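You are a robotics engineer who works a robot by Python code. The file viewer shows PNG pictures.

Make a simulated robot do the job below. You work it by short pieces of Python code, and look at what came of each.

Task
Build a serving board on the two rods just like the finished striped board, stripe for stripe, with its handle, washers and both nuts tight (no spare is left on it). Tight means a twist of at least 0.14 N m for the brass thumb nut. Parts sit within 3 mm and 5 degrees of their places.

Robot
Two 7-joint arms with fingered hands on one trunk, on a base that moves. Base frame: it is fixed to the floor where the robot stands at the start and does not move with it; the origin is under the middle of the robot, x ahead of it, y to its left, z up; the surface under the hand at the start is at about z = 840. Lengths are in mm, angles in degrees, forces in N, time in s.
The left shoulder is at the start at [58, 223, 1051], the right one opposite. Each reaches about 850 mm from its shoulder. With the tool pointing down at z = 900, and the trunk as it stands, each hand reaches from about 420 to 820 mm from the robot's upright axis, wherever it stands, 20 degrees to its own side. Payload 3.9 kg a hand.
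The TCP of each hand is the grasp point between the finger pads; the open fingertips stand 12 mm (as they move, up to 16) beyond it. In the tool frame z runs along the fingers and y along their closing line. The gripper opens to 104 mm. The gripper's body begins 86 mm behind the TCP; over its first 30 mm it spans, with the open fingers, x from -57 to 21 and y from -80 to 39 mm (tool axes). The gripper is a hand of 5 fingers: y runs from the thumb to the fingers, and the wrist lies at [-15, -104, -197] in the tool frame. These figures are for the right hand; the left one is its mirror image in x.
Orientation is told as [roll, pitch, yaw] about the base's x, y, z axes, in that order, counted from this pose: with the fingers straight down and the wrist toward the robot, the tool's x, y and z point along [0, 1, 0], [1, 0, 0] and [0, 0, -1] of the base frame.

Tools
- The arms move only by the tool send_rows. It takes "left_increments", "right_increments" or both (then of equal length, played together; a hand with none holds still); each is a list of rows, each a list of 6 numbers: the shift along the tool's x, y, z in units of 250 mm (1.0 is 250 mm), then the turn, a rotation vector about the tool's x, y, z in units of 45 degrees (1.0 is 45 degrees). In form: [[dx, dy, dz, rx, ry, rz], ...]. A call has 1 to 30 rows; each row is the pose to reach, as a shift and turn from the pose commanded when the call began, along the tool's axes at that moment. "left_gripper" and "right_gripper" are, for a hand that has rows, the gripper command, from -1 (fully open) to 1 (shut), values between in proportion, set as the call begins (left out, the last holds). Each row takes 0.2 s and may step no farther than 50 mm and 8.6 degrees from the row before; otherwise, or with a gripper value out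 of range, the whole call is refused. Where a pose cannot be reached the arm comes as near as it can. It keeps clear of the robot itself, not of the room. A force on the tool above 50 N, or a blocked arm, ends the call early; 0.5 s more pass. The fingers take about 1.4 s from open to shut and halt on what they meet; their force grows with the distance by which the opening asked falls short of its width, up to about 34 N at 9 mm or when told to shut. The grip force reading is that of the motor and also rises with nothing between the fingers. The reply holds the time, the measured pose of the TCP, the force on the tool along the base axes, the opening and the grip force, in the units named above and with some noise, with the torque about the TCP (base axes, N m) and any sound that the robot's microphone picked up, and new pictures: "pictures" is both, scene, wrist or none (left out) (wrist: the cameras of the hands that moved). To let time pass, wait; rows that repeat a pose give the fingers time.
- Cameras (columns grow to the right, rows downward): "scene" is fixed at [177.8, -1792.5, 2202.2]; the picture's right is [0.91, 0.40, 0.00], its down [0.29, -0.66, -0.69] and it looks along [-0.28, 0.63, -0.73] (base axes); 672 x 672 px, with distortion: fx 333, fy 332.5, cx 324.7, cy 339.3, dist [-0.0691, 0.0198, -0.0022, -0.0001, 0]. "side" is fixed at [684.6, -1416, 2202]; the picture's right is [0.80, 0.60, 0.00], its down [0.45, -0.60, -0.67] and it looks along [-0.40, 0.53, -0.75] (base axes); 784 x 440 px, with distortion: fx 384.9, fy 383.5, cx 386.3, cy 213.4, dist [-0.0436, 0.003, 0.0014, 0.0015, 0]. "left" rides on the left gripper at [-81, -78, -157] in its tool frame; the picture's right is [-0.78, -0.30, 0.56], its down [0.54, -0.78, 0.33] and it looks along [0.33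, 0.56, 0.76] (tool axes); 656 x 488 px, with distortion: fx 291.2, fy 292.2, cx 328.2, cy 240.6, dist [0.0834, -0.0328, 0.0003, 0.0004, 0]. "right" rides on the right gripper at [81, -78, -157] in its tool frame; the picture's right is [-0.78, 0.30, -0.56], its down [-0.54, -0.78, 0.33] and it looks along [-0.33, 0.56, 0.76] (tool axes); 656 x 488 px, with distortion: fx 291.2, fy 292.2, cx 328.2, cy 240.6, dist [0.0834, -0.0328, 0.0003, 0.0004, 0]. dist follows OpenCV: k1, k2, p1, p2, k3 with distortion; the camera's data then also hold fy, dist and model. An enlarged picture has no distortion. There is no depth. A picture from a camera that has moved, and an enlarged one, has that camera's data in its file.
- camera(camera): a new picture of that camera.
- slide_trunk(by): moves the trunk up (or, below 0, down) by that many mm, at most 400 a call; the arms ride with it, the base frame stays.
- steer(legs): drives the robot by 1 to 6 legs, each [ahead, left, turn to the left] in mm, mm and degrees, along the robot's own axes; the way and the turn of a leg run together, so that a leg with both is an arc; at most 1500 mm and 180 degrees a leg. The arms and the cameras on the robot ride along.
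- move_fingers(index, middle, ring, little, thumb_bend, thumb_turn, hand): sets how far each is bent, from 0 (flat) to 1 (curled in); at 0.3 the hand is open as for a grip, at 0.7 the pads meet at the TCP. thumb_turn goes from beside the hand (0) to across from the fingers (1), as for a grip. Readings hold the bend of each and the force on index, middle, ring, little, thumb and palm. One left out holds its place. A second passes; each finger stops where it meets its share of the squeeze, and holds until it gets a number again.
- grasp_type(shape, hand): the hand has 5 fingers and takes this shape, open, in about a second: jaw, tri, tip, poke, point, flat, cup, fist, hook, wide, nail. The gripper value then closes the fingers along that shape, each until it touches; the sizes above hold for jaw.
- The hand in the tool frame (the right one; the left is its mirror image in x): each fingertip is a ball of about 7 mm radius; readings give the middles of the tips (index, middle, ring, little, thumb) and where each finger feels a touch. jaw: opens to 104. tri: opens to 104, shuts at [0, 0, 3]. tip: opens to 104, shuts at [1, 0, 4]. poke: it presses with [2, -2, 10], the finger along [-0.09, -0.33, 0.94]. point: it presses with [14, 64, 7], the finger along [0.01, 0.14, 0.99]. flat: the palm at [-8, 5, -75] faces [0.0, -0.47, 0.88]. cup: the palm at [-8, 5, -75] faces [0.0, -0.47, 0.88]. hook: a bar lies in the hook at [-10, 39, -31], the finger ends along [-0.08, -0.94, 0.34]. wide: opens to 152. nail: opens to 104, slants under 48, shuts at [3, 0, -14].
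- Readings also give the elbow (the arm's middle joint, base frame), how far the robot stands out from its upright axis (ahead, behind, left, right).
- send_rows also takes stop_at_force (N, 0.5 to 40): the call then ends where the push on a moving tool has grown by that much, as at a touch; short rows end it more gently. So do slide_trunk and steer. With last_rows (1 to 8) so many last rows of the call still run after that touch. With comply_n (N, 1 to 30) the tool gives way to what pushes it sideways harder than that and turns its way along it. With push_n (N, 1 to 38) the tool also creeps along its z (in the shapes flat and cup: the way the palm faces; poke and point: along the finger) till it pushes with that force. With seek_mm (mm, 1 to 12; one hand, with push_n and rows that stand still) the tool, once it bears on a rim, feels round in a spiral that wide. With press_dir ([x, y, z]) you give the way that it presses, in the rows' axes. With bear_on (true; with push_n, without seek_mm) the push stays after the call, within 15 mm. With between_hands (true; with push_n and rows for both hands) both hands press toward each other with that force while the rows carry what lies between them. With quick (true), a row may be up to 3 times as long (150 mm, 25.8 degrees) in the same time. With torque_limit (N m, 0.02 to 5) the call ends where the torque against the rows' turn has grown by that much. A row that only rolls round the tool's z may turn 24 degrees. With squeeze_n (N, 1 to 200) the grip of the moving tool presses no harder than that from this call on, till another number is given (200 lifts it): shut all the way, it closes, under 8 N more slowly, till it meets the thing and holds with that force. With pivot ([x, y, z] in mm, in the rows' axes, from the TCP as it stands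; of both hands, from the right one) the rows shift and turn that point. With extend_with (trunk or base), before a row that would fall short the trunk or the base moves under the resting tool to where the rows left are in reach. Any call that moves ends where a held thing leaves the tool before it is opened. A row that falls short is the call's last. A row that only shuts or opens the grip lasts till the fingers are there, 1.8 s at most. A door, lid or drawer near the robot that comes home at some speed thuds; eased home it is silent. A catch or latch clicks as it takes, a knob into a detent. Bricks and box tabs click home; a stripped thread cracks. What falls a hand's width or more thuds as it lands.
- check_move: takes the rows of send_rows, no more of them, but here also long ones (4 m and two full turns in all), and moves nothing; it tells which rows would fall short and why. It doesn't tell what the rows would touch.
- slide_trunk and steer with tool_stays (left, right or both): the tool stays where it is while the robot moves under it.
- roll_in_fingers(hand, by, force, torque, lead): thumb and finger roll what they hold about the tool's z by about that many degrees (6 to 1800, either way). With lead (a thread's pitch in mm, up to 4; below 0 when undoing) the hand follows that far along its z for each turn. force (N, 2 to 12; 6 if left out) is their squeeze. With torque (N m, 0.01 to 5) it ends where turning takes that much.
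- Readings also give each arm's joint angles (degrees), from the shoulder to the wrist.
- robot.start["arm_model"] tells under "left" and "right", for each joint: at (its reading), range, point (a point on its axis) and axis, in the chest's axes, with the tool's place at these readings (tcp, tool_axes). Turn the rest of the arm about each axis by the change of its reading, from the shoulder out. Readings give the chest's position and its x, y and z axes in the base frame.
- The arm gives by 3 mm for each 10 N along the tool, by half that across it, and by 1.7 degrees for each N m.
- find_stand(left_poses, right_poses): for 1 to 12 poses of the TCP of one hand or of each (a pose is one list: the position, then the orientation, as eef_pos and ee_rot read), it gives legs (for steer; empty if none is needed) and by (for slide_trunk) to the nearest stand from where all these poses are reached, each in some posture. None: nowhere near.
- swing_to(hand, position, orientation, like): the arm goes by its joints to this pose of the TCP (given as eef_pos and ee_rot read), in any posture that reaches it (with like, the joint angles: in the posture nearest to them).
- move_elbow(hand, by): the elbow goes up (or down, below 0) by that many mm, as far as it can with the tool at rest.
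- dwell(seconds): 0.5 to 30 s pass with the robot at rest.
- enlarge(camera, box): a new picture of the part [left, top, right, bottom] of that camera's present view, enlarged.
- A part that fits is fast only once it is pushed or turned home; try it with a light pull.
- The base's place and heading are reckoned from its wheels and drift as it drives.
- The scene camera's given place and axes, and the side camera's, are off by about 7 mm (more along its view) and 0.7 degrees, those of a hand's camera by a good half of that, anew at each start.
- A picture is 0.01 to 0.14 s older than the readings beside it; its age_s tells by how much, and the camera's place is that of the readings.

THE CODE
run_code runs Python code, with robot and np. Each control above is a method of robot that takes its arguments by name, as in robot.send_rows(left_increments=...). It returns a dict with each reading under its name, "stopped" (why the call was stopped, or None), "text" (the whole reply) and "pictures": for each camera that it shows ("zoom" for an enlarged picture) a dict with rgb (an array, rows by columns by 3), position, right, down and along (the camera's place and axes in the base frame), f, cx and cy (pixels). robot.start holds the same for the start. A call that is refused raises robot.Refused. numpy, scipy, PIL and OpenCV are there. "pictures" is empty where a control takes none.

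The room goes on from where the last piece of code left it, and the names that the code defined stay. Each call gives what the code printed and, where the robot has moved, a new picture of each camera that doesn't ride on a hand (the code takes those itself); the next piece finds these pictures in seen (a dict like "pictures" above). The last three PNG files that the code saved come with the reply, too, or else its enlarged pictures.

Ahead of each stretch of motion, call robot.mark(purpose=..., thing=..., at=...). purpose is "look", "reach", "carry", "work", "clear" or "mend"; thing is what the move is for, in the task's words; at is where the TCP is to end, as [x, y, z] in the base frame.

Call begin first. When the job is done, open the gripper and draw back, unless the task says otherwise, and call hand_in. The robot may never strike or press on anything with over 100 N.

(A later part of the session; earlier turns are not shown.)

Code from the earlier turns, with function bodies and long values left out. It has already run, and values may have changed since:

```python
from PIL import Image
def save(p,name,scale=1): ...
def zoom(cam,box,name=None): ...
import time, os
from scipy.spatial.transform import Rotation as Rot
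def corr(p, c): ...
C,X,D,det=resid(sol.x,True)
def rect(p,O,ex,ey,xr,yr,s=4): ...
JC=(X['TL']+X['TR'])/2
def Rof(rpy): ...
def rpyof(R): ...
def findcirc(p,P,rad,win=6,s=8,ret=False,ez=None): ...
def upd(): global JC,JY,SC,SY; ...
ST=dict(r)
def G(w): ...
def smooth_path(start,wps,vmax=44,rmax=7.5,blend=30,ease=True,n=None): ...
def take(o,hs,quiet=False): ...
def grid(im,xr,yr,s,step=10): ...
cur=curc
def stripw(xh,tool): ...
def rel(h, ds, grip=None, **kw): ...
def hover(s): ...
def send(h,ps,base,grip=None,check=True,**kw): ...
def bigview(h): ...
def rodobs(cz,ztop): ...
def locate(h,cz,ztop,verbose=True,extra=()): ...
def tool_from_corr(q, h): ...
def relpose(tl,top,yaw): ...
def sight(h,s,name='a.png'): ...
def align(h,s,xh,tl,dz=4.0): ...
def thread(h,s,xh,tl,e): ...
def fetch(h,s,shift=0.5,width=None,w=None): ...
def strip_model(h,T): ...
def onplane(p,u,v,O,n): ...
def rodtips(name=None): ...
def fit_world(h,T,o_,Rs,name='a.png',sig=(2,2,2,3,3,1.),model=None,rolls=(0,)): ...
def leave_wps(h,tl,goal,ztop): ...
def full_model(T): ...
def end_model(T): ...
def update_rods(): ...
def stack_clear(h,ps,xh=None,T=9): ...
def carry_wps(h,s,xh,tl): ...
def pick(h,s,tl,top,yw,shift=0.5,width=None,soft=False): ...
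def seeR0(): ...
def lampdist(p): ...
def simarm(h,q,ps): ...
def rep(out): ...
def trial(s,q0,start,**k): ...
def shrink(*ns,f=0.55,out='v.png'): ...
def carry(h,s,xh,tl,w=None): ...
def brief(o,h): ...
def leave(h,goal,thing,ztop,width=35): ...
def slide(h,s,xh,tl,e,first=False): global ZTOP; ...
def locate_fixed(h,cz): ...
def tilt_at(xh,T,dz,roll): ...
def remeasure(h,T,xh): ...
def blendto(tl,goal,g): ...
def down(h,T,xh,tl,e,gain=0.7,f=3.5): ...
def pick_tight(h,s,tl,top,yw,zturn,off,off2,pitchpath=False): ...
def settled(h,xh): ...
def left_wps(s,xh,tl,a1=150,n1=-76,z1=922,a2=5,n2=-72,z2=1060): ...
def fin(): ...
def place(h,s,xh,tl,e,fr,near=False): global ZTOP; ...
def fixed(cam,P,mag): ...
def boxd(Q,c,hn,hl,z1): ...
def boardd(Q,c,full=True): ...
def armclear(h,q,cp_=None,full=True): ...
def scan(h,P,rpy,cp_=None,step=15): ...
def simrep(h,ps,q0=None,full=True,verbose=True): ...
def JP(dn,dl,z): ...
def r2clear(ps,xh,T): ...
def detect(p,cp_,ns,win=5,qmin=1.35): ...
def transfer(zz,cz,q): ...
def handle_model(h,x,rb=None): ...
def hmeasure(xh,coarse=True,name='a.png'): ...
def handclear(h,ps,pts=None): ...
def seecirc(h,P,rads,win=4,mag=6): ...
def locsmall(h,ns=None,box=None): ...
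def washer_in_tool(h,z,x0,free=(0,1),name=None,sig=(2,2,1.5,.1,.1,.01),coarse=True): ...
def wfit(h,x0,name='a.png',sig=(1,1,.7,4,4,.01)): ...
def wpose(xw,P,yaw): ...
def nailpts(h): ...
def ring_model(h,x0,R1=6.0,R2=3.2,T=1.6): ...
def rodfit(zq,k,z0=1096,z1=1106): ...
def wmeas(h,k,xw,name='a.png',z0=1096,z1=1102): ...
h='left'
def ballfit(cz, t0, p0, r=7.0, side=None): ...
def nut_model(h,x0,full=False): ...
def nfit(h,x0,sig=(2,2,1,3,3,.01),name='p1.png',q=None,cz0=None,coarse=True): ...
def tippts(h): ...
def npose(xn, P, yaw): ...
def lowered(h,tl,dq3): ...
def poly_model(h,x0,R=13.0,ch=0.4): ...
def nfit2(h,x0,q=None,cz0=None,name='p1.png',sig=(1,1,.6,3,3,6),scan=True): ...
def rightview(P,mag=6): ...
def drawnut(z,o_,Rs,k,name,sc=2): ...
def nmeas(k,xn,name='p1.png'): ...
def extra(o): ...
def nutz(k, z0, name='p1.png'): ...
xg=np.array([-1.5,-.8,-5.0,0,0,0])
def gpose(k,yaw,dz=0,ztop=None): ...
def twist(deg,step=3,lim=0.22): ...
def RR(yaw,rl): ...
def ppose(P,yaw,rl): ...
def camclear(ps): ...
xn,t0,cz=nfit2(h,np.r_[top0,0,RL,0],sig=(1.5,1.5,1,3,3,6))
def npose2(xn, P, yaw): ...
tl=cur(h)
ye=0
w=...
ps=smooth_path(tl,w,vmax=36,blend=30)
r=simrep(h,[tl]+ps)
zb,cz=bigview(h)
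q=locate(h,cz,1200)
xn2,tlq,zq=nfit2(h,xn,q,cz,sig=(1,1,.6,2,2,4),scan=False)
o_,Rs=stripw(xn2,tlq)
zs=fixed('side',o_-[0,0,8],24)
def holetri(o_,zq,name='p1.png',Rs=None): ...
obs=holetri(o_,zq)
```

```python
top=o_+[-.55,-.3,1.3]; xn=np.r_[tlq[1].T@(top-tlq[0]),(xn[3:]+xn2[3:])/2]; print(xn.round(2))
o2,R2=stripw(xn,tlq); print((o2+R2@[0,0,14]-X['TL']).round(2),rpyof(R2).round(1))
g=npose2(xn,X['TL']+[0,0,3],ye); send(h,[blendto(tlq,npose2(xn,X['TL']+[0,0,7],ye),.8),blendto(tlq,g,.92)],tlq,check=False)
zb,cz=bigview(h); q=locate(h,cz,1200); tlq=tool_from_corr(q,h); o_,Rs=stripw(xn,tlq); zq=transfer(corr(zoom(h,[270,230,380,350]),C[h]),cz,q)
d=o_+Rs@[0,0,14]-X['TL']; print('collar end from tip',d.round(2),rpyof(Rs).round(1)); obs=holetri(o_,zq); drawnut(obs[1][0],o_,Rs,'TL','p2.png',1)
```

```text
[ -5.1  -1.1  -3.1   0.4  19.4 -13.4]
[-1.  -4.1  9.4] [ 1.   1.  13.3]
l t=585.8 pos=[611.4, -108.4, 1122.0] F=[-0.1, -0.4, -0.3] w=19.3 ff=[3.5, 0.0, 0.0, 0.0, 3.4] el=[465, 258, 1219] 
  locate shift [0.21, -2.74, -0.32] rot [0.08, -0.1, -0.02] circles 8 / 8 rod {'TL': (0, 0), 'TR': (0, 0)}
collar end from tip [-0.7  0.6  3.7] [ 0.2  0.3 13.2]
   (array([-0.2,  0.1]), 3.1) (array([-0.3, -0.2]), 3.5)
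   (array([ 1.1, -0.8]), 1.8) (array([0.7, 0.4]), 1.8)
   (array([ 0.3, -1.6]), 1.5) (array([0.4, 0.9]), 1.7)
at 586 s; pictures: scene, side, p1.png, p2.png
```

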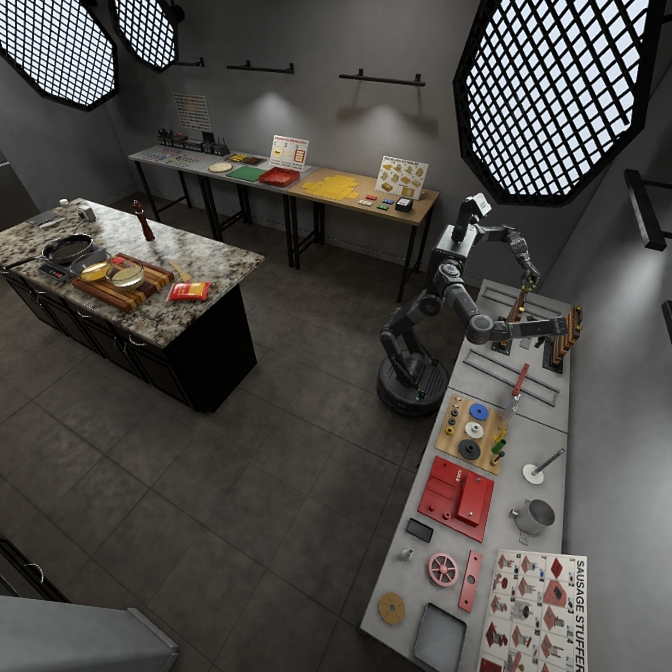

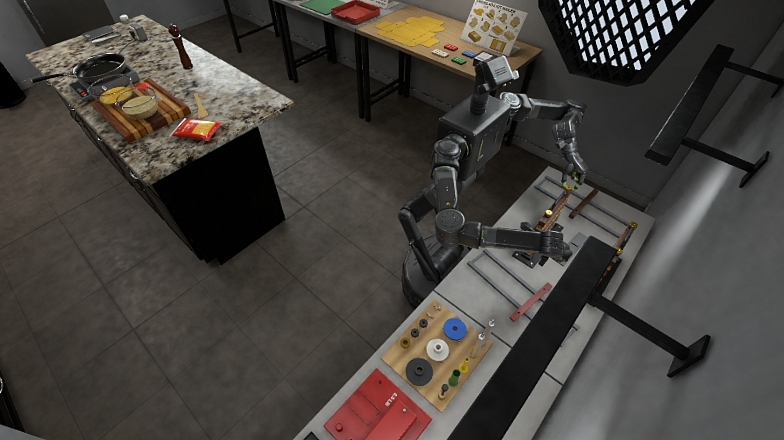

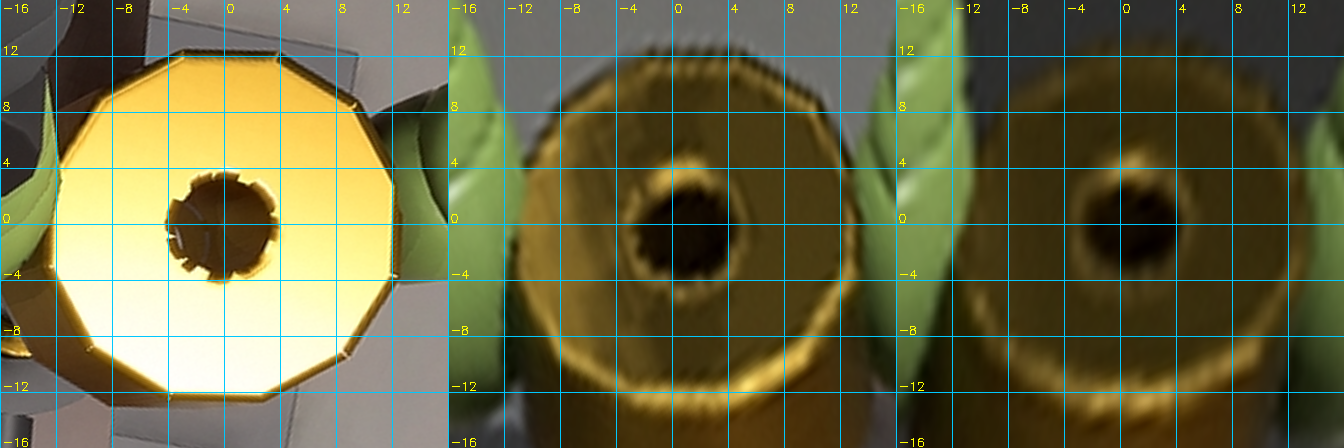

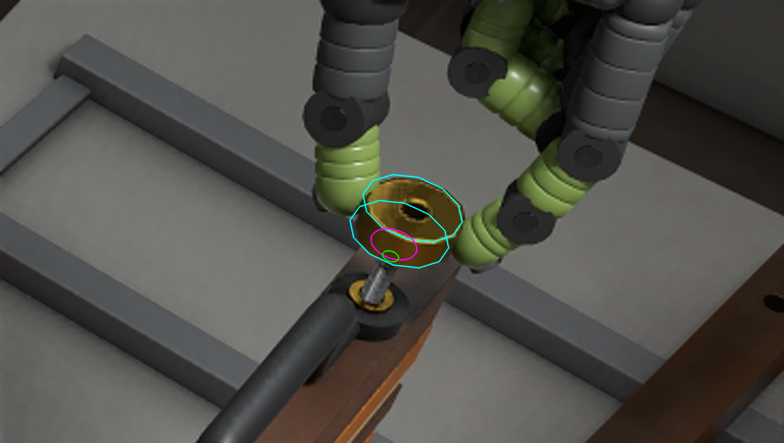

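```python
o=rel(h,[[.2,-.35,z_] for z_ in(-2,-3.7,-5.2,-7.5,-10,-12,-13.3,-14.5,-15.7,-16.9)],stop_at_force=2); print(o.get('left_touch'))
zb,cz=bigview(h); q=locate(h,cz,1200); xn3,tlq,zq=nfit2(h,xn,q,cz,sig=(1,1,.05,2,2,4),scan=False); o_,Rs=stripw(xn3,tlq)
print('collar end from tip',(o_+Rs@[0,0,14]-X['TL']).round(2),rpyof(Rs).round(1)); save(fixed('side',X['TL'],24),'p2.png')
```

```text
l t=588.2 pos=[610.3, -109.4, 1108.5] F=[-0.5, -0.3, 0.5] w=20.5 ff=[4.3, 0.0, 0.0, 0.1, 4.5] el=[460, 262, 1210] stopped in row 10 (left hand): the force on the tool changed
[[-2.4, 11.6, 4.3], None, None, None, [-3.2, -13.3, 3.3]]
  locate shift [0.02, -0.33, -0.82] rot [0.05, -0.1, 0.01] circles 8 / 8 rod {'TL': (0, 0), 'TR': (0, 0)}
  nut [-5.03, -1.29, -3.11, 3.82, 19.8, -15.03] 0.85
collar end from tip [ -0.8  -0.  -10.1] [ 1.1  4.  14.3]
at 588 s; pictures: scene, side, p1.png, p2.png
```

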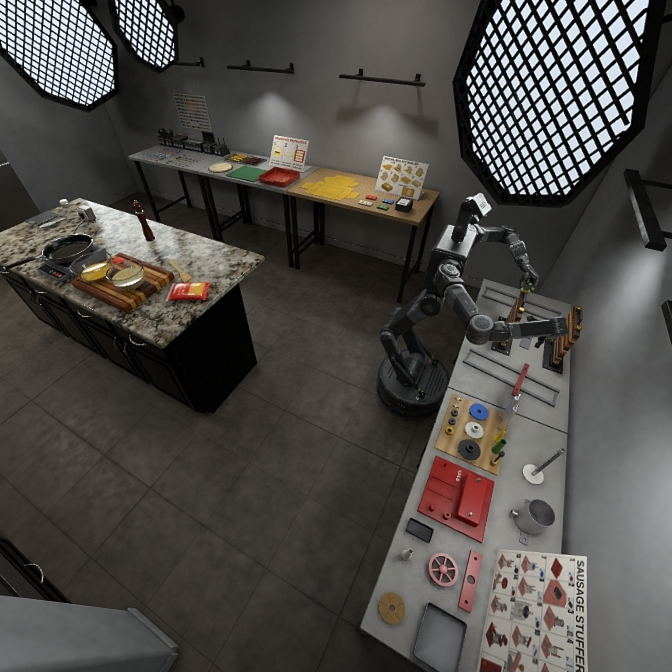

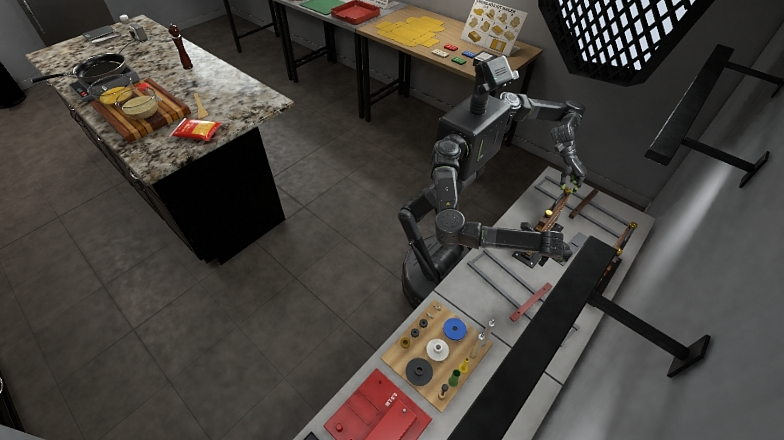

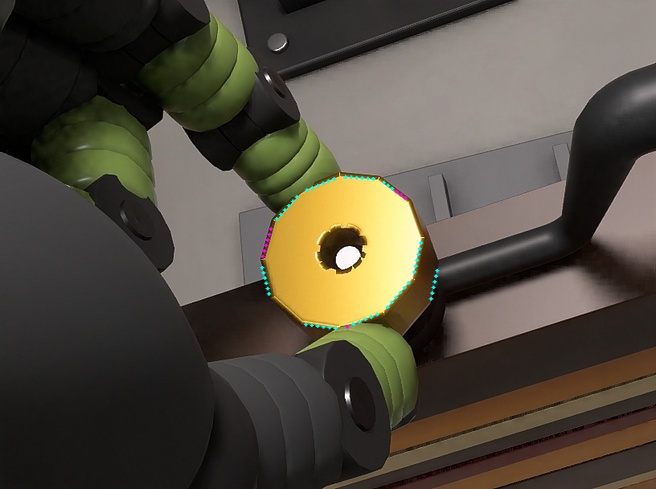

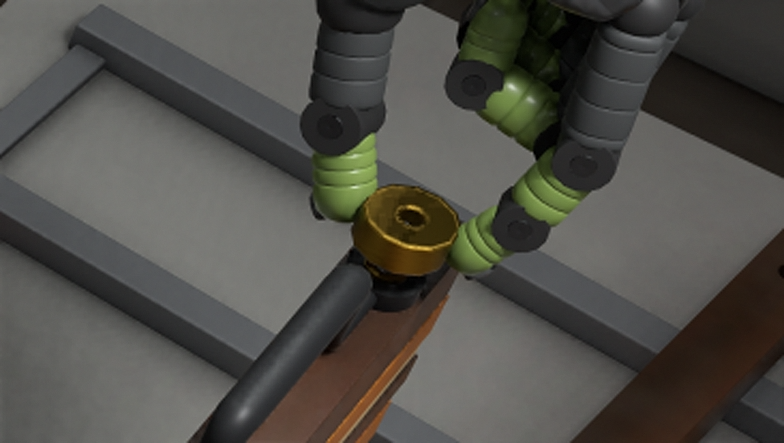

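```python
cp=np.array(ST['chest position'],float); zt=o_[2]; print(zt)
g=gpose('TL',2,ztop=zt-.2); ps=smooth_path(tlq,[g],n=5); simrep(h,[tlq]+ps)
robot.mark(purpose='reach',thing='brass thumb nut',at=g[0].round(1).tolist())
send(h,[tlq]+ps,tlq,grip=G(33),squeeze_n=200); print(ST['left_fingertips'],ST['left_joint angles'],o.get('left_touch'))
x,tlq,o_,Rs=nutz('TL',zt); save(fixed('side',X['TL'],24),'p2.png')
```

```text
1113.4395460918236
  sim {'fore': 74, 'cam': 122, 'ref': 294, 'lamp': 169, 'err': 0.0, 'jm': 10, 'q': [82.0, 37.0, -74.0, 128.0, 54.0, -105.0, 88.0], 'el': [515.0, 192.0, 1236.0]}
l t=591.5 pos=[610.9, -110.8, 1106.7] F=[0.6, 0.4, 0.0] w=32.0 ff=[0.1, 0.0, 0.0, 0.1, 0.1] el=[515, 195, 1240] 
[[-0.3, 24.2, 3.9], [8.4, -3.1, -47.0], [24.4, -7.4, -55.1], [36.1, -8.0, -62.0], [-0.3, -25.4, 2.4]] [83.3, 38.0, -74.7, 129.2, 55.0, -104.0, 89.3] [[-2.4, 11.6, 4.3], None, None, None, [-3.2, -13.3, 3.3]]
  nut [-2.79, -1.51, -6.78, 0.32, -0.12, -11.29] 0.92
  nut top from tip [-0.2 -0.1  4.9] turn 13.6
at 592 s; pictures: scene, side, p1.png, p2.png
```

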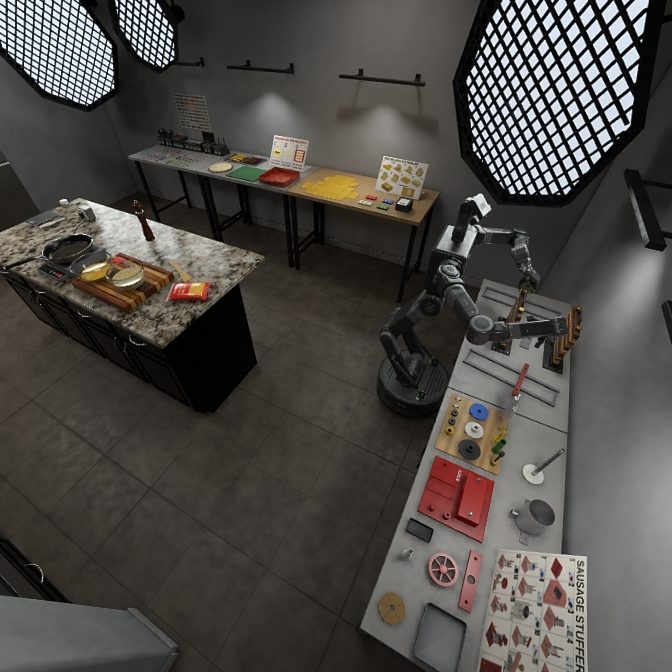

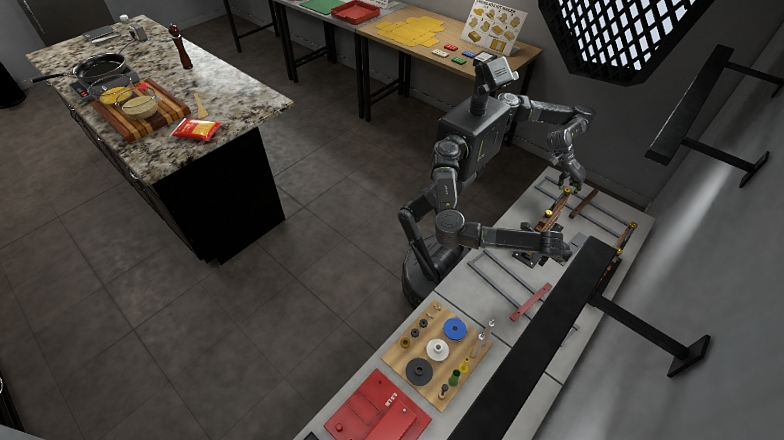

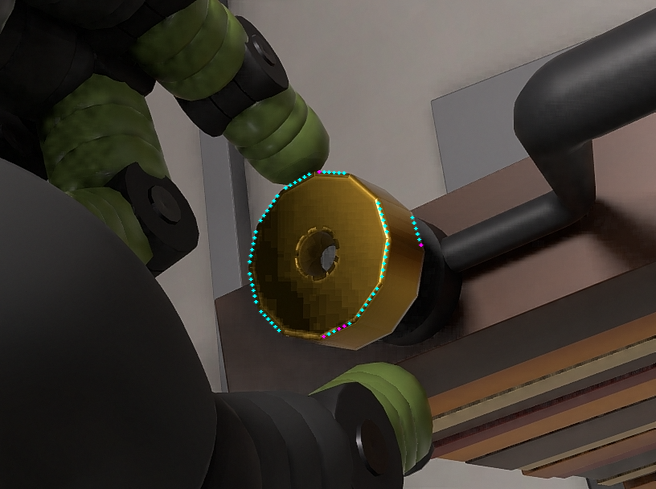

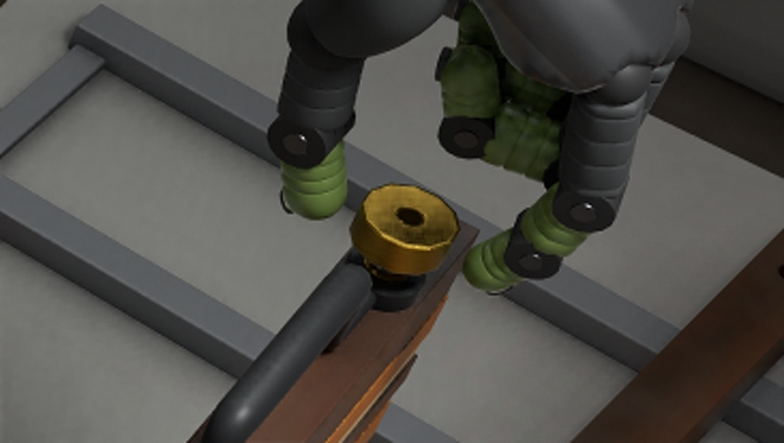

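```python
robot.mark(purpose='work',thing='brass thumb nut',at=gpose('TL',0)[0].round(1).tolist())
zA=fixed('side',X['TL'],30)
o=take(robot.roll_in_fingers(hand='left',by=720,lead=1.0),[h]); print(extra(o),ST['left_fingertips'],ST['left_torque'],ST['left_ee_rot'])
x,tlq,o_,Rs=nutz('TL',1112); zB=fixed('side',X['TL'],30); Image.fromarray(np.hstack([zA['rgb'][:,200:600],zB['rgb'][:,200:600]])).save('p2.png')
```

```text
l t=636.5 pos=[609.1, -112.9, 1104.4] F=[-0.4, 0.0, -0.3] w=28.0 ff=[0.0, 0.1, 0.1, 0.0, 0.0] el=[517, 199, 1240] 
['fingers rolled: 718.0', 'strokes: 21'] [[-0.6, 21.1, 4.6], [7.5, -3.6, -51.2], [24.9, -6.4, -57.4], [36.0, -7.1, -64.5], [0.3, -22.4, 3.7]] [0.01, 0.0, 0.0] [-0.5, 0.1, 2.3]
  nut [-2.06, -1.48, -5.31, 0.74, 0.1, 3.25] 0.85
  nut top from tip [-0.9  0.3  2. ] turn -1.0
at 636 s; pictures: scene, side, p1.png, p2.png
```

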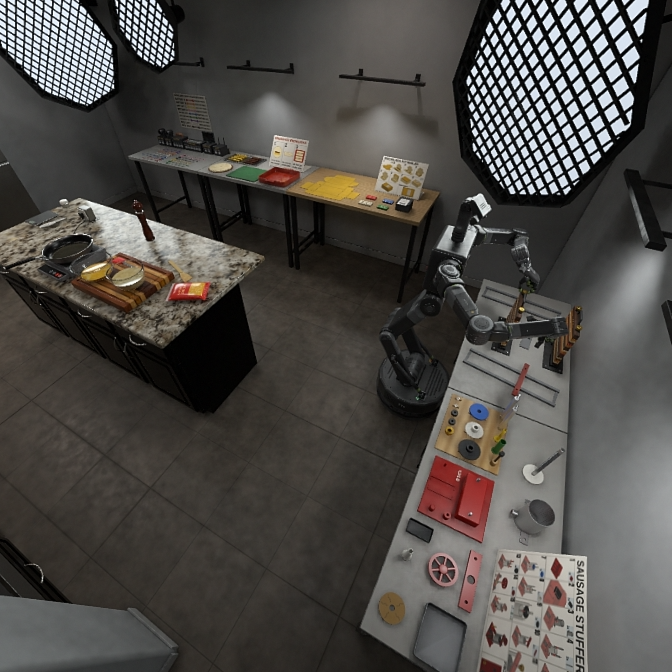

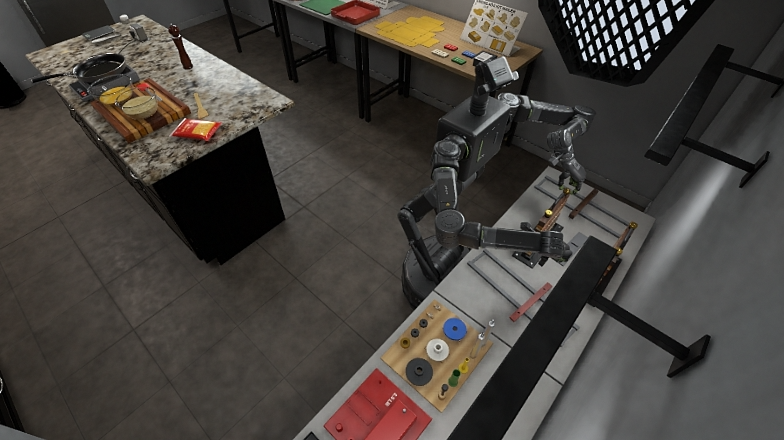

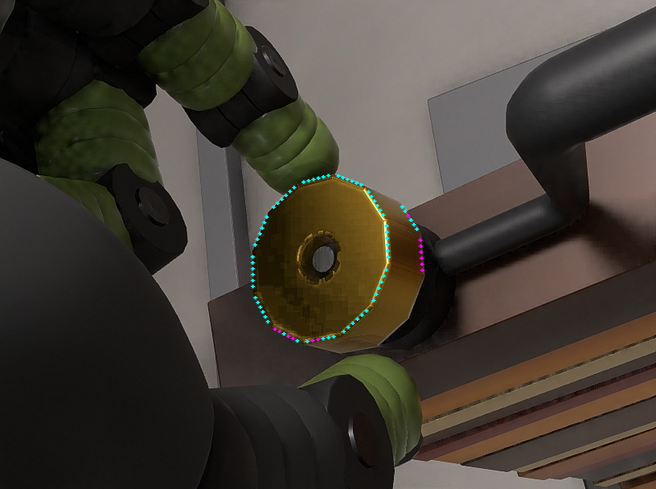

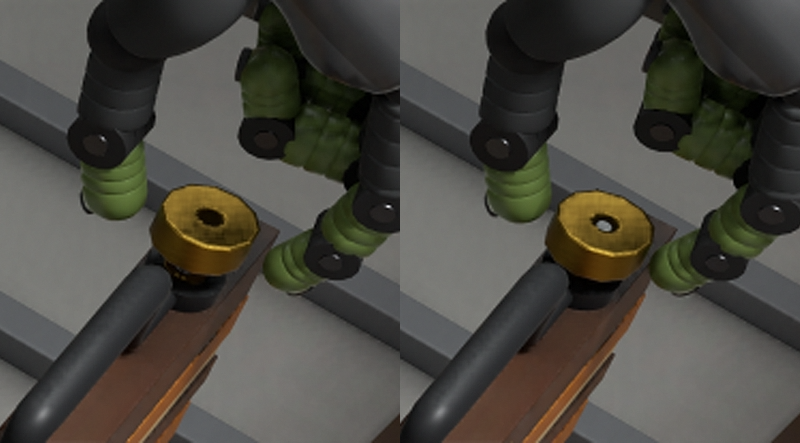

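```python
o=take(robot.roll_in_fingers(hand='left',by=800,lead=1.0),[h]); print(extra(o),ST['left_fingertips'],ST['left_torque'],ST['left_ee_rot'])
x,tlq,o_,Rs=nutz('TL',1109.8); zC=fixed('side',X['TL'],30); Image.fromarray(np.hstack([zB['rgb'][:,200:600],zC['rgb'][:,200:600]])).save('p2.png')
```

```text
l t=712.1 pos=[611.8, -111.6, 1106.6] F=[-0.4, -0.6, -0.6] w=30.1 ff=[0.1, 0.0, 0.0, 0.0, 0.7] el=[534, 119, 1358] it turns too hard, or the strokes slip, at about 0.42 N m
['fingers rolled: 612.0', 'strokes: 19', 'stopped: it turns too hard, or the strokes slip, at about 0.42 N m'] [[-0.2, 20.6, 3.7], [8.7, -2.0, -58.6], [25.4, -4.1, -66.0], [37.0, -5.4, -71.1], [-7.9, -20.2, 1.2]] [0.0, 0.02, 0.0] [1.2, 0.2, 46.8]
  nut [0.14, -2.39, -0.43, -1.9, -2.27, 3.86] 0.72
  nut top from tip [-0.2  1.9 -2. ] turn 43.1
at 712 s; pictures: scene, side, p1.png, p2.png
```

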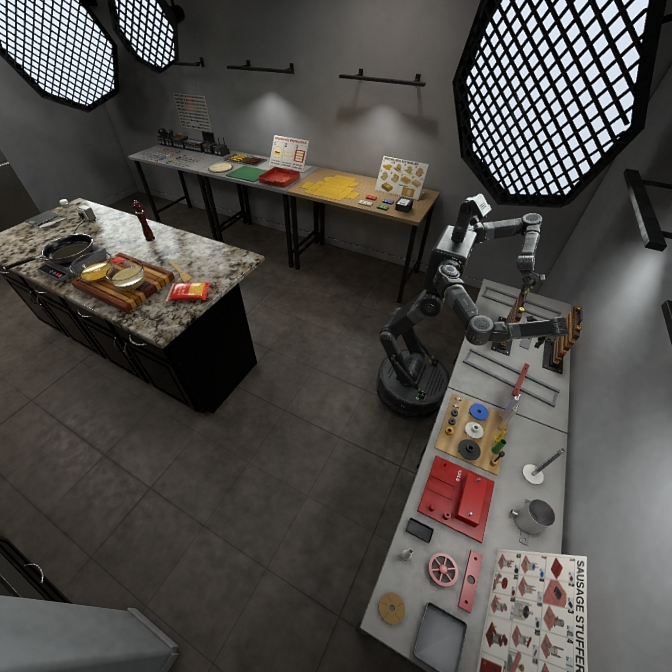

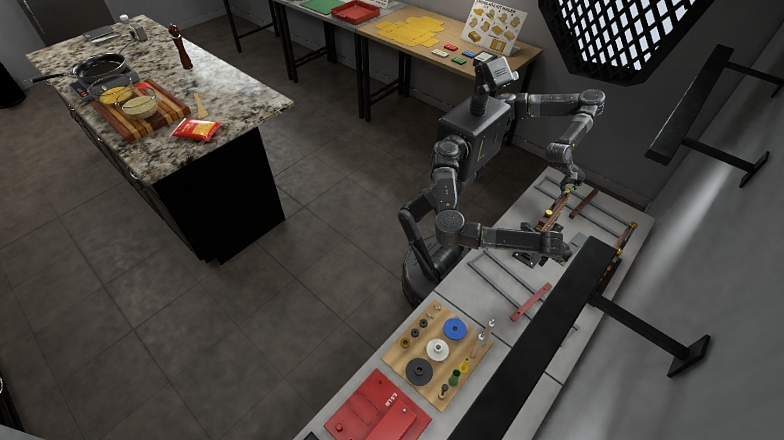

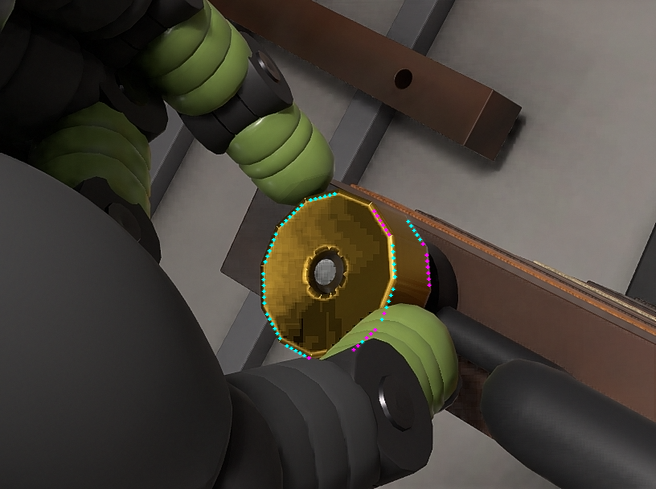

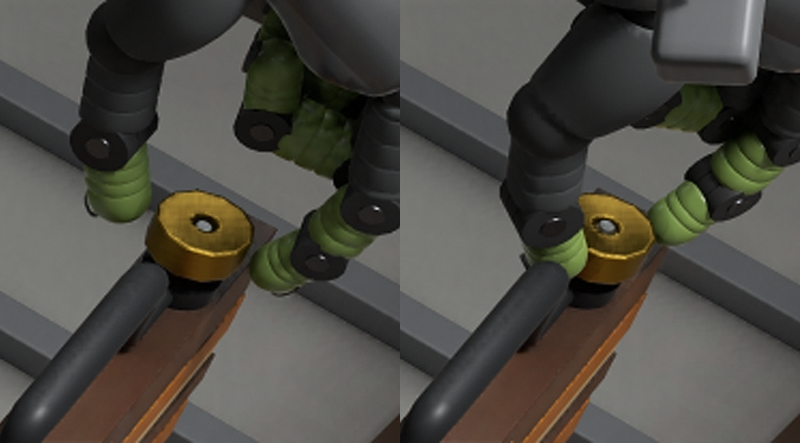

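```python
print({k:o[k] for k in o if k.startswith('left_')}); print(armclear('left',np.array(ST['left_joint angles']),np.array(ST['chest position'])),ST['chest position'])
zs=fixed('side',JC+[0,20,0],9); save(zs,'p1.png'); zc=fixed('scene',X['TL'],22); save(zc,'p2.png'); save(zoom('right',[120,0,430,240]),'p3.png',1.3)
for k in('TL','TR'):
    for cam in('side','scene'):
        r=findcirc(fixed(cam,X[k],14),X[k],2.0,4); print(k,cam,None if r is None else((r[0]-X[k]).round(1),round(float(r[1]),1)))
```

```text
{'left_eef_pos': [611.8, -111.6, 1106.6], 'left_ee_rot': [1.2, 0.2, 46.8], 'left_wrist_force': [-0.4, -0.6, -0.6], 'left_mean force': [-0.43, -0.38, -0.12], 'left_torque': [0.0, 0.02, 0.0], 'left_gripper_width': 30.1, 'left_gripper_force': 0.1, 'left_shape': 'tip', 'left_bend': [0.6, 1.0, 1.0, 1.0, 0.57, 0.97], 'left_finger forces': [0.1, 0.0, 0.0, 0.0, 0.7, 0.0], 'left_fingertips': [[-0.2, 20.6, 3.7], [8.7, -2.0, -58.6], [25.4, -4.1, -66.0], [37.0, -5.4, -71.1], [-7.9, -20.2, 1.2]], 'left_touch': [None, None, None, None, [-4.6, -12.9, 0.9]], 'left_joint angles': [107.6, 23.2, -101.5, 115.6, 80.3, -108.7, 139.4], 'left_elbow': [533.5, 119.4, 1357.7]}
{'fore': 59, 'cam': 108, 'ref': 254, 'lamp': 107, 'el': [535.0, 120.0, 1357.0]} [173.0, -185.4, 1267.5]
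TL side (array([0.1, 1. , 0. ]), 2.2)
TL scene (array([-1. ,  1.5,  0. ]), 1.7)
TR side (array([0.4, 0.6, 0. ]), 2.6)
TR scene (array([0.4, 1. , 0. ]), 2.5)
at 712 s; pictures: p1.png, p2.png, p3.png
```

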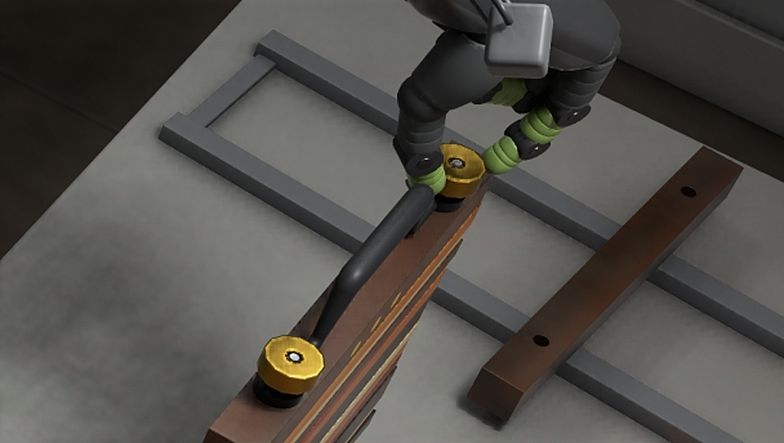

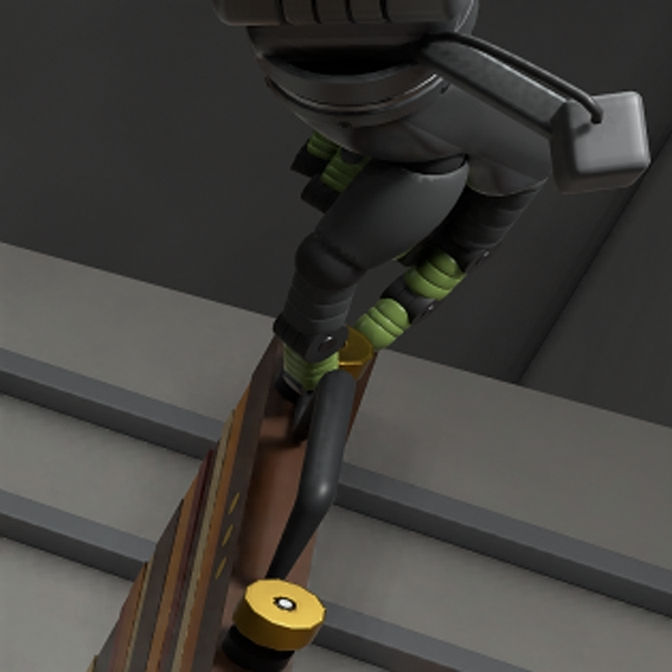

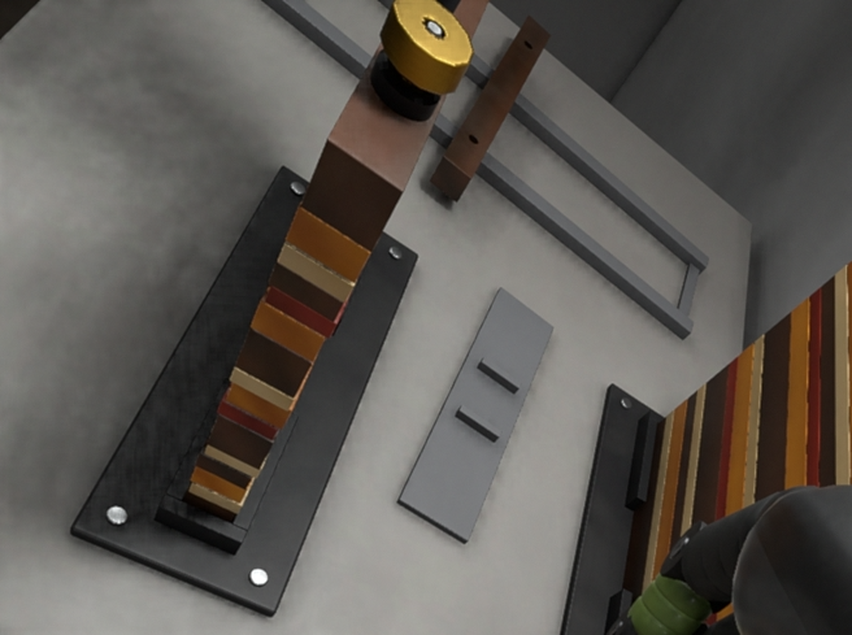

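```python
X['TL']=X['TL']+[0,1.1,0]; X['TR']=X['TR']+[.3,.9,0]; upd()
cp=np.array(ST['chest position'],float); zb,cz=bigview(h); q=locate(h,cz,1200); tlq=tool_from_corr(q,h); print(tlq[0],rpyof(tlq[1]))
g=gpose('TL',18,ztop=1109.4); ps=smooth_path(tlq,[g],n=5); simrep(h,[tlq]+ps+[gpose('TL',0),gpose('TL',-22)])
robot.mark(purpose='reach',thing='brass thumb nut',at=g[0].round(1).tolist())
send(h,[tlq]+ps,tlq,grip=G(38),squeeze_n=200); print(ST['left_fingertips'],ST['left_joint angles'])
x,tlq,o_,Rs=nutz('TL',1109.4); save(fixed('side',X['TL'],24),'p2.png'); os.remove('p3.png')
```

```text
locate shift [0.29, 0.15, 0.57] rot [0.02, -0.01, -0.09] circles 3 / 3 rod {'TL': (0, 0), 'TR': (0, 0)}
[ 610.9 -111.7 1107.1] [ 1.2  0.1 46.9]
  sim {'fore': 59, 'cam': 106, 'ref': 259, 'lamp': 62, 'err': 0.0, 'jm': 8, 'q': [108.0, 46.0, -103.0, 130.0, 64.0, -68.0, 73.0], 'el': [479.0, 238.0, 1338.0]}
l t=714.0 pos=[608.3, -111.4, 1104.5] F=[0.5, -0.1, 0.0] w=38.8 ff=[0.1, 0.0, 0.0, 0.1, 0.0] el=[512, 165, 1369] 
[[0.1, 26.0, 4.2], [9.1, -3.4, -48.7], [25.0, -7.5, -55.0], [36.0, -7.8, -61.8], [-0.5, -27.0, 3.3]] [111.6, 31.7, -105.6, 126.5, 68.9, -92.4, 117.1]
  nut [-1.88, -0.41, -5.83, 0.46, 0.27, -26.12] 0.83
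  nut top from tip [-0.4  0.  -0.2] turn 44.0
at 714 s; pictures: scene, side, p1.png, p2.png
```

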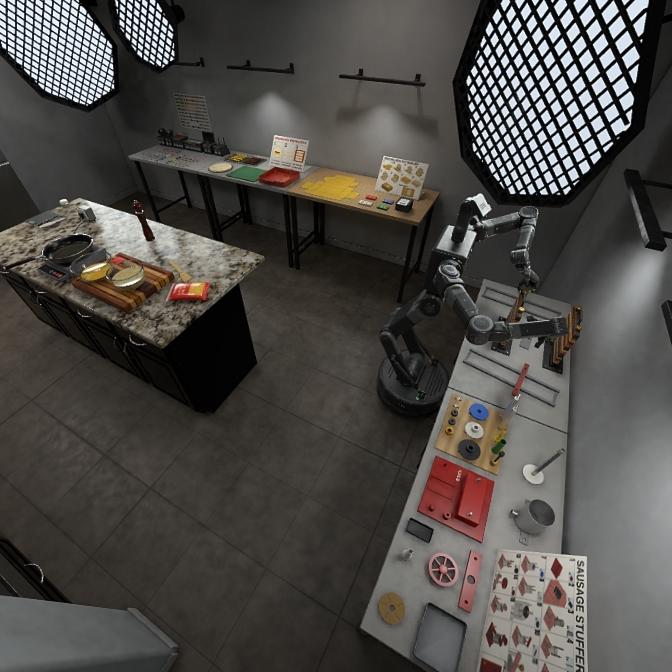

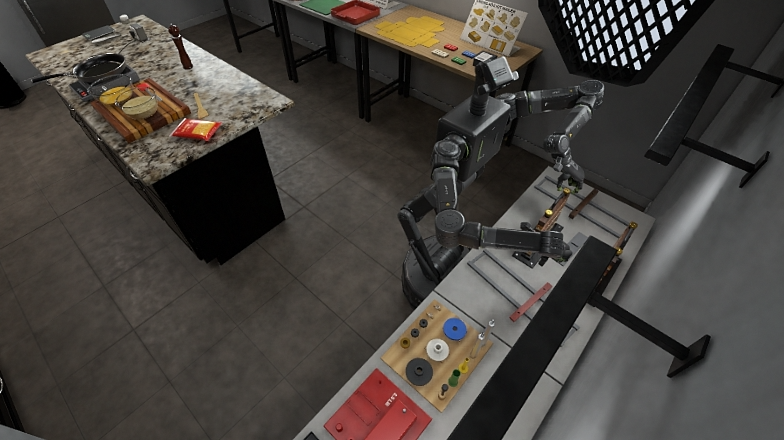

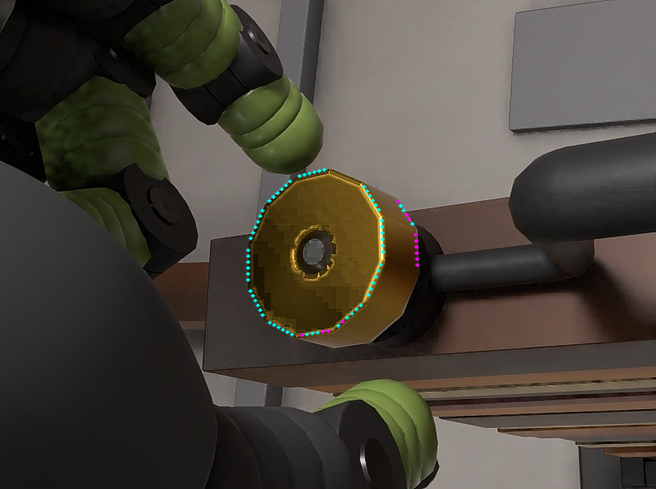

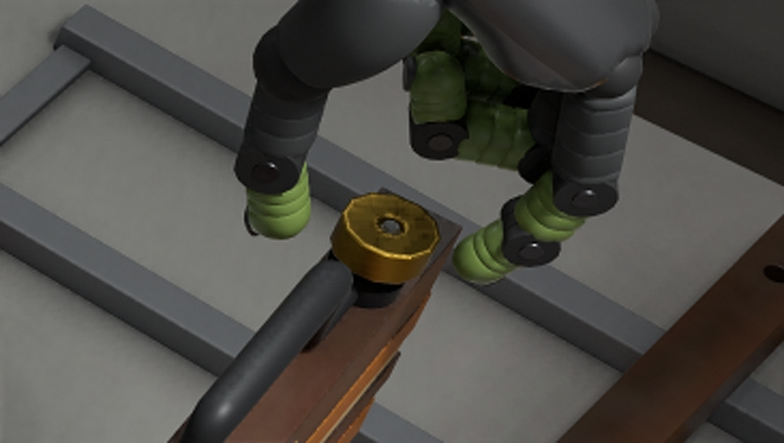

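```python
print(armclear('left',np.array(ST['left_joint angles']),np.array(ST['chest position'])))
o=take(robot.move_elbow(hand='left',by=-90),[h]); print(ST['left_joint angles']); cp=np.array(ST['chest position'],float)
r=simrep(h,[gpose('TL',18),gpose('TL',0),gpose('TL',-22)]); assert r['lamp']>105
x,tlq,o_,Rs=nutz('TL',1109.4); assert np.abs(x[:2]-xg[:2]).max()<2.2
dx=float(np.clip(x[0]+1.6,-1.5,1.5))*.7; dy=float(np.clip(x[1]+.8,-1.5,1.5))*.7
o=take(robot.send_rows(left_increments=[[dx/250,dy/250,0,0,0,0]]*5,left_gripper=1,squeeze_n=22),[h]); print(ST['left_fingertips'],o.get('left_touch'),ST['left_gripper_force'],ST['left_torque'])
zA=fixed('side',X['TL'],30); xa,ta,_,Ra=nutz('TL',1109.4)
```

```text
{'fore': 67, 'cam': 110, 'ref': 295, 'lamp': 74, 'el': [514.0, 168.0, 1368.0]}
l t=715.5 pos=[611.0, -112.0, 1105.1] F=[-0.4, 0.8, 0.3] w=38.8 ff=[0.0, 0.0, 0.0, 0.0, 0.0] el=[528, 174, 1287] 
[93.8, 33.2, -85.3, 126.3, 61.6, -108.3, 109.5]
  sim {'fore': 71, 'cam': 120, 'ref': 285, 'lamp': 121, 'err': 0.0, 'jm': 15, 'q': [92.0, 47.0, -83.0, 129.0, 62.0, -80.0, 67.0], 'el': [489.0, 240.0, 1272.0]}
  nut [-2.21, -1.08, -7.29, 0.88, -0.19, 3.83] 0.83
  nut top from tip [-0.7 -0.2  0.7] turn 14.2
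l t=717.6 pos=[609.4, -111.6, 1103.6] F=[-0.8, -1.1, -0.2] w=17.1 ff=[20.3, 0.0, 0.0, 0.1, 21.2] el=[526, 171, 1289] 
[[-1.1, 15.5, 4.3], [8.4, -4.3, -56.5], [25.6, -6.4, -62.6], [35.9, -6.2, -68.8], [0.0, -17.2, 3.2]] [[-1.2, 10.9, 4.1], None, None, None, [0.5, -11.8, 3.3]] 22.5 [-0.02, 0.01, 0.0]
  nut [-2.61, -1.42, -6.05, 0.85, -0.71, 3.55] 0.67
  nut top from tip [-0.5 -1.7  1.5] turn 14.4
at 718 s; pictures: scene, side, p1.png
```

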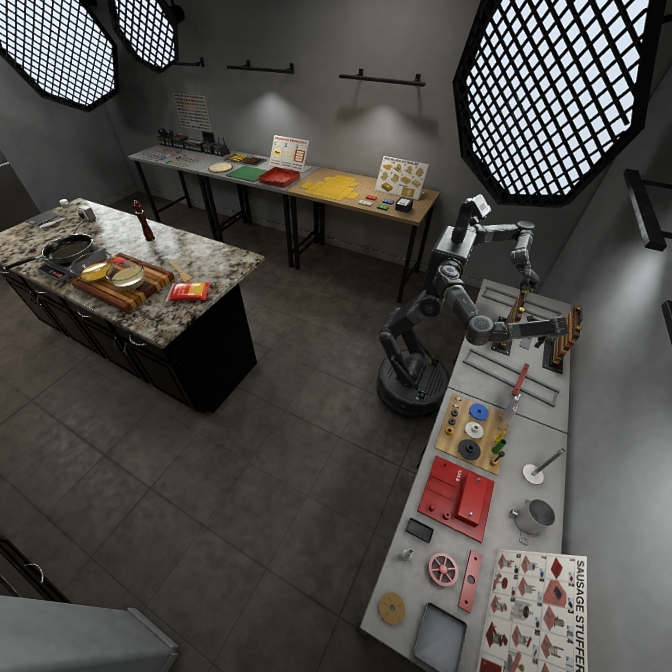

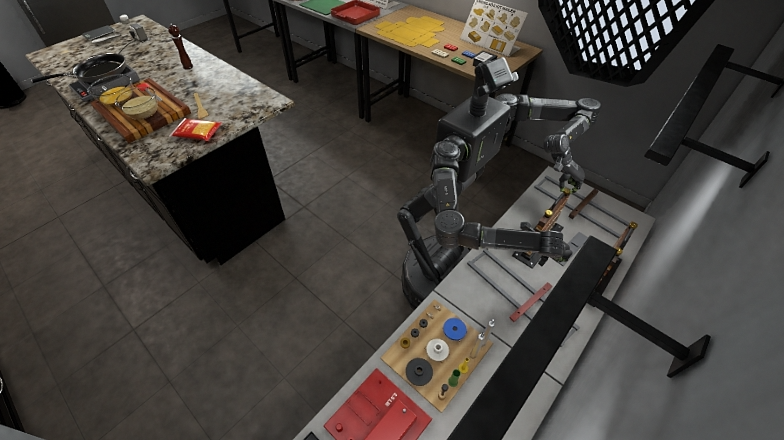

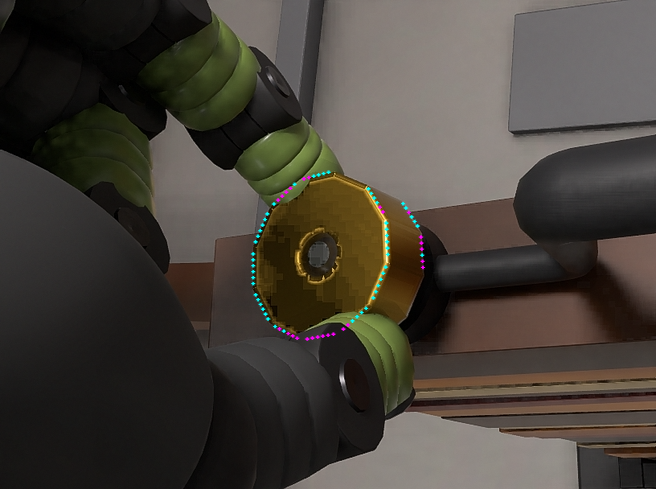

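```python
print(h, cur(h))
print({k:v for k,v in ST.items() if k not in('pictures','text')})
```

```text
left (array([ 608.9, -112.4, 1104.3]), array([[-0.3,  1. ,  0. ],
       [ 1. ,  0.3, -0. ],
       [-0. ,  0. , -1. ]]))
{'stopped': None, 'time': 717.6, 'left_eef_pos': [609.4, -111.6, 1103.6], 'left_ee_rot': [-0.2, -0.1, 17.9], 'left_wrist_force': [-0.8, -1.1, -0.2], 'left_torque': [-0.02, 0.01, 0.0], 'left_gripper_width': 17.1, 'left_gripper_force': 22.5, 'left_shape': 'tip', 'left_bend': [0.63, 0.99, 1.0, 1.0, 0.63, 1.0], 'left_finger forces': [20.3, 0.0, 0.0, 0.1, 21.2, 0.0], 'left_fingertips': [[-1.1, 15.5, 4.3], [8.4, -4.3, -56.5], [25.6, -6.4, -62.6], [35.9, -6.2, -68.8], [0.0, -17.2, 3.2]], 'left_joint angles': [95.4, 33.3, -87.7, 126.3, 62.2, -106.5, 110.5], 'left_elbow': [526.4, 171.0, 1289.3], 'right_eef_pos': [673.4, -477.8, 1089.9], 'right_ee_rot': [0.1, 0.1, 75.0], 'right_wrist_force': [0.1, 0.0, -0.8], 'right_torque': [0.01, 0.01, 0.01], 'right_gripper_width': 23.3, 'right_gripper_force': 0.1, 'right_shape': 'nail', 'right_bend': [0.71, 0.93, 0.95, 0.96, 0.5, 1.0], 'right_finger forces': [0.0, 0.0, 0.1, 0.0, 0.0, 0.0], 'right_fingertips': [[2.3, 18.4, -12.9], [-8.4, -4.5, -47.1], [-25.9, -7.3, -54.8], [-35.8, -7.6, -61.7], [2.3, -20.2, -15.0]], 'right_joint angles': [83.1, 53.8, -75.0, 82.6, 113.9, -76.0, -53.6], 'right_elbow': [378.5, -681.4, 1245.2], 'trunk travel left (down, up)': [-375.0, 16.0], 'robot x, y, heading': [196.6, -187.3, -5.0], 'stands out': [563.0, 311.0, 447.0, 548.0], 'chest position': [172.9, -184.2, 1263.6], 'chest axes': [[0.9962, -0.0869, -0.0026], [0.0869, 0.9962, 0.0011], [0.0025, -0.0013, 1.0]], "left joints allow a turn about the tool's z of": [260.0, -70.0], "right joints allow a turn about the tool's z of": [230.0, -120.0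], 'left_mean force': [-0.64, -0.66, 0.59], 'right_mean force': [-0.17, -0.39, 0.39], 'right_touch': [[4.7, 3.4, -7.7], None, None, None, [4.0, -8.2, -6.3]], 'stopped in row 4 (right hand)': "the force on the tool changed by as much as was asked; the commanded pose now lies on the row's line, as far along as the tool got", 'left_touch': [[-1.2, 10.9, 4.1], None, None, None, [0.5, -11.8, 3.3]], 'stopped in row 4 (left hand)': "the force on the tool changed by as much as was asked; the commanded pose now lies on the row's line, as far along as the tool got", 'stopped in row 8 (left hand)': "the force on the tool changed by as much as was asked; the commanded pose now lies on the row's line, as far along as the tool got", 'stopped in row 7 (left hand)': "the force on the tool changed by as much as was asked; the commanded pose now lies on the row's line, as far along as the tool got", 'right hand out of reach, approached as far as the arm can': 'row 1 (row 1: joint 4 at its end (1 is at the shoulder); short by 7.0 mm and 0.0 degrees)', 'stopped in row 13 (right hand)': "the force on the tool changed by as much as was asked; the commanded pose now lies on the row's line, as far along as the tool got", 'stopped in row 1 (left hand)': "the force on the tool changed by as much as was asked; the commanded pose now lies on the row's line, as far along as the tool got", 'stopped in row 2 (left hand)': "the force on the tool changed by as much as was asked; the commanded pose now lies on the row's line, as far along as the tool got", 'stopped in row 6 (left hand)': "the force on the tool changed by as much as was asked; the commanded pose now lies on the row's line, as far along as the tool got", 'stopped in row 13 (left hand)': "the force on the tool changed by as much as was asked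; the commanded pose now lies on the row's line, as far along as the tool got", 'stopped in row 8 (right hand)': "the force on the tool changed by as much as was asked; the commanded pose now lies on the row's line, as far along as the tool got", 'stopped in row 14 (left hand)': "the force on the tool changed by as much as was asked; the commanded pose now lies on the row's line, as far along as the tool got", 'stopped in row 12 (right hand)': "the force on the tool changed by as much as was asked; the commanded pose now lies on the row's line, as far along as the tool got", 'stopped in row 3 (right hand)': "the force on the tool changed by as much as was asked; the commanded pose now lies on the row's line, as far along as the tool got", 'stopped in row 5 (left hand)': "the force on the tool changed by as much as was asked; the commanded pose now lies on the row's line, as far along as the tool got", 'stopped in row 10 (right hand)': "the force on the tool changed by as much as was asked; the commanded pose now lies on the row's line, as far along as the tool got", 'stopped in row 5 (right hand)': "the force on the tool changed by as much as was asked; the commanded pose now lies on the row's line, as far along as the tool got", 'stopped in row 7 (right hand)': "the force on the tool changed by as much as was asked; the commanded pose now lies on the row's line, as far along as the tool got", 'stopped in row 9 (right hand)': "the force on the tool changed by as much as was asked; the commanded pose now lies on the row's line, as far along as the tool got", 'fingers rolled': 612.0, 'strokes': 19, 'stopped in row 10 (left hand)': "the force on the tool changed by as much as was asked; the commanded pose now lies on the row's line, as far along as the tool got"}
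at 718 s; pictures: none, as the robot has not moved
```

```python
robot.mark(purpose='work',thing='brass thumb nut',at=[609,-112,1104])
o=twist(30)
print(ST['left_wrist_force'],ST['left_eef_pos'],ST['left_finger forces'])
```

```text
l t=720.2 pos=[610.4, -110.7, 1104.2] F=[-0.2, 1.5, 1.0] w=17.9 ff=[24.3, 0.0, 0.0, 0.0, 24.1] el=[511, 204, 1297] stopped in row 7 (left hand): the torque grew by the amount 
  torque [0.01, 0.02, 0.26] rot [0.2, -0.1, 0.9] ["left joints allow a turn about the tool's z of: [250.0, -90.0]", 'stopped in row 7 (left hand): the torque grew by the amount asked; the commanded pose is now the measured one'] [-0.8, 16.2, 4.3] [-4.8, -15.7, 2.7] [[-1.6, 13.3, 3.6], None, None, None, [-3.7, -11.7, 2.9]]
[-0.2, 1.5, 1.0] [610.4, -110.7, 1104.2] [24.3, 0.0, 0.0, 0.0, 24.1, 0.0]
at 720 s; pictures: scene, side
```

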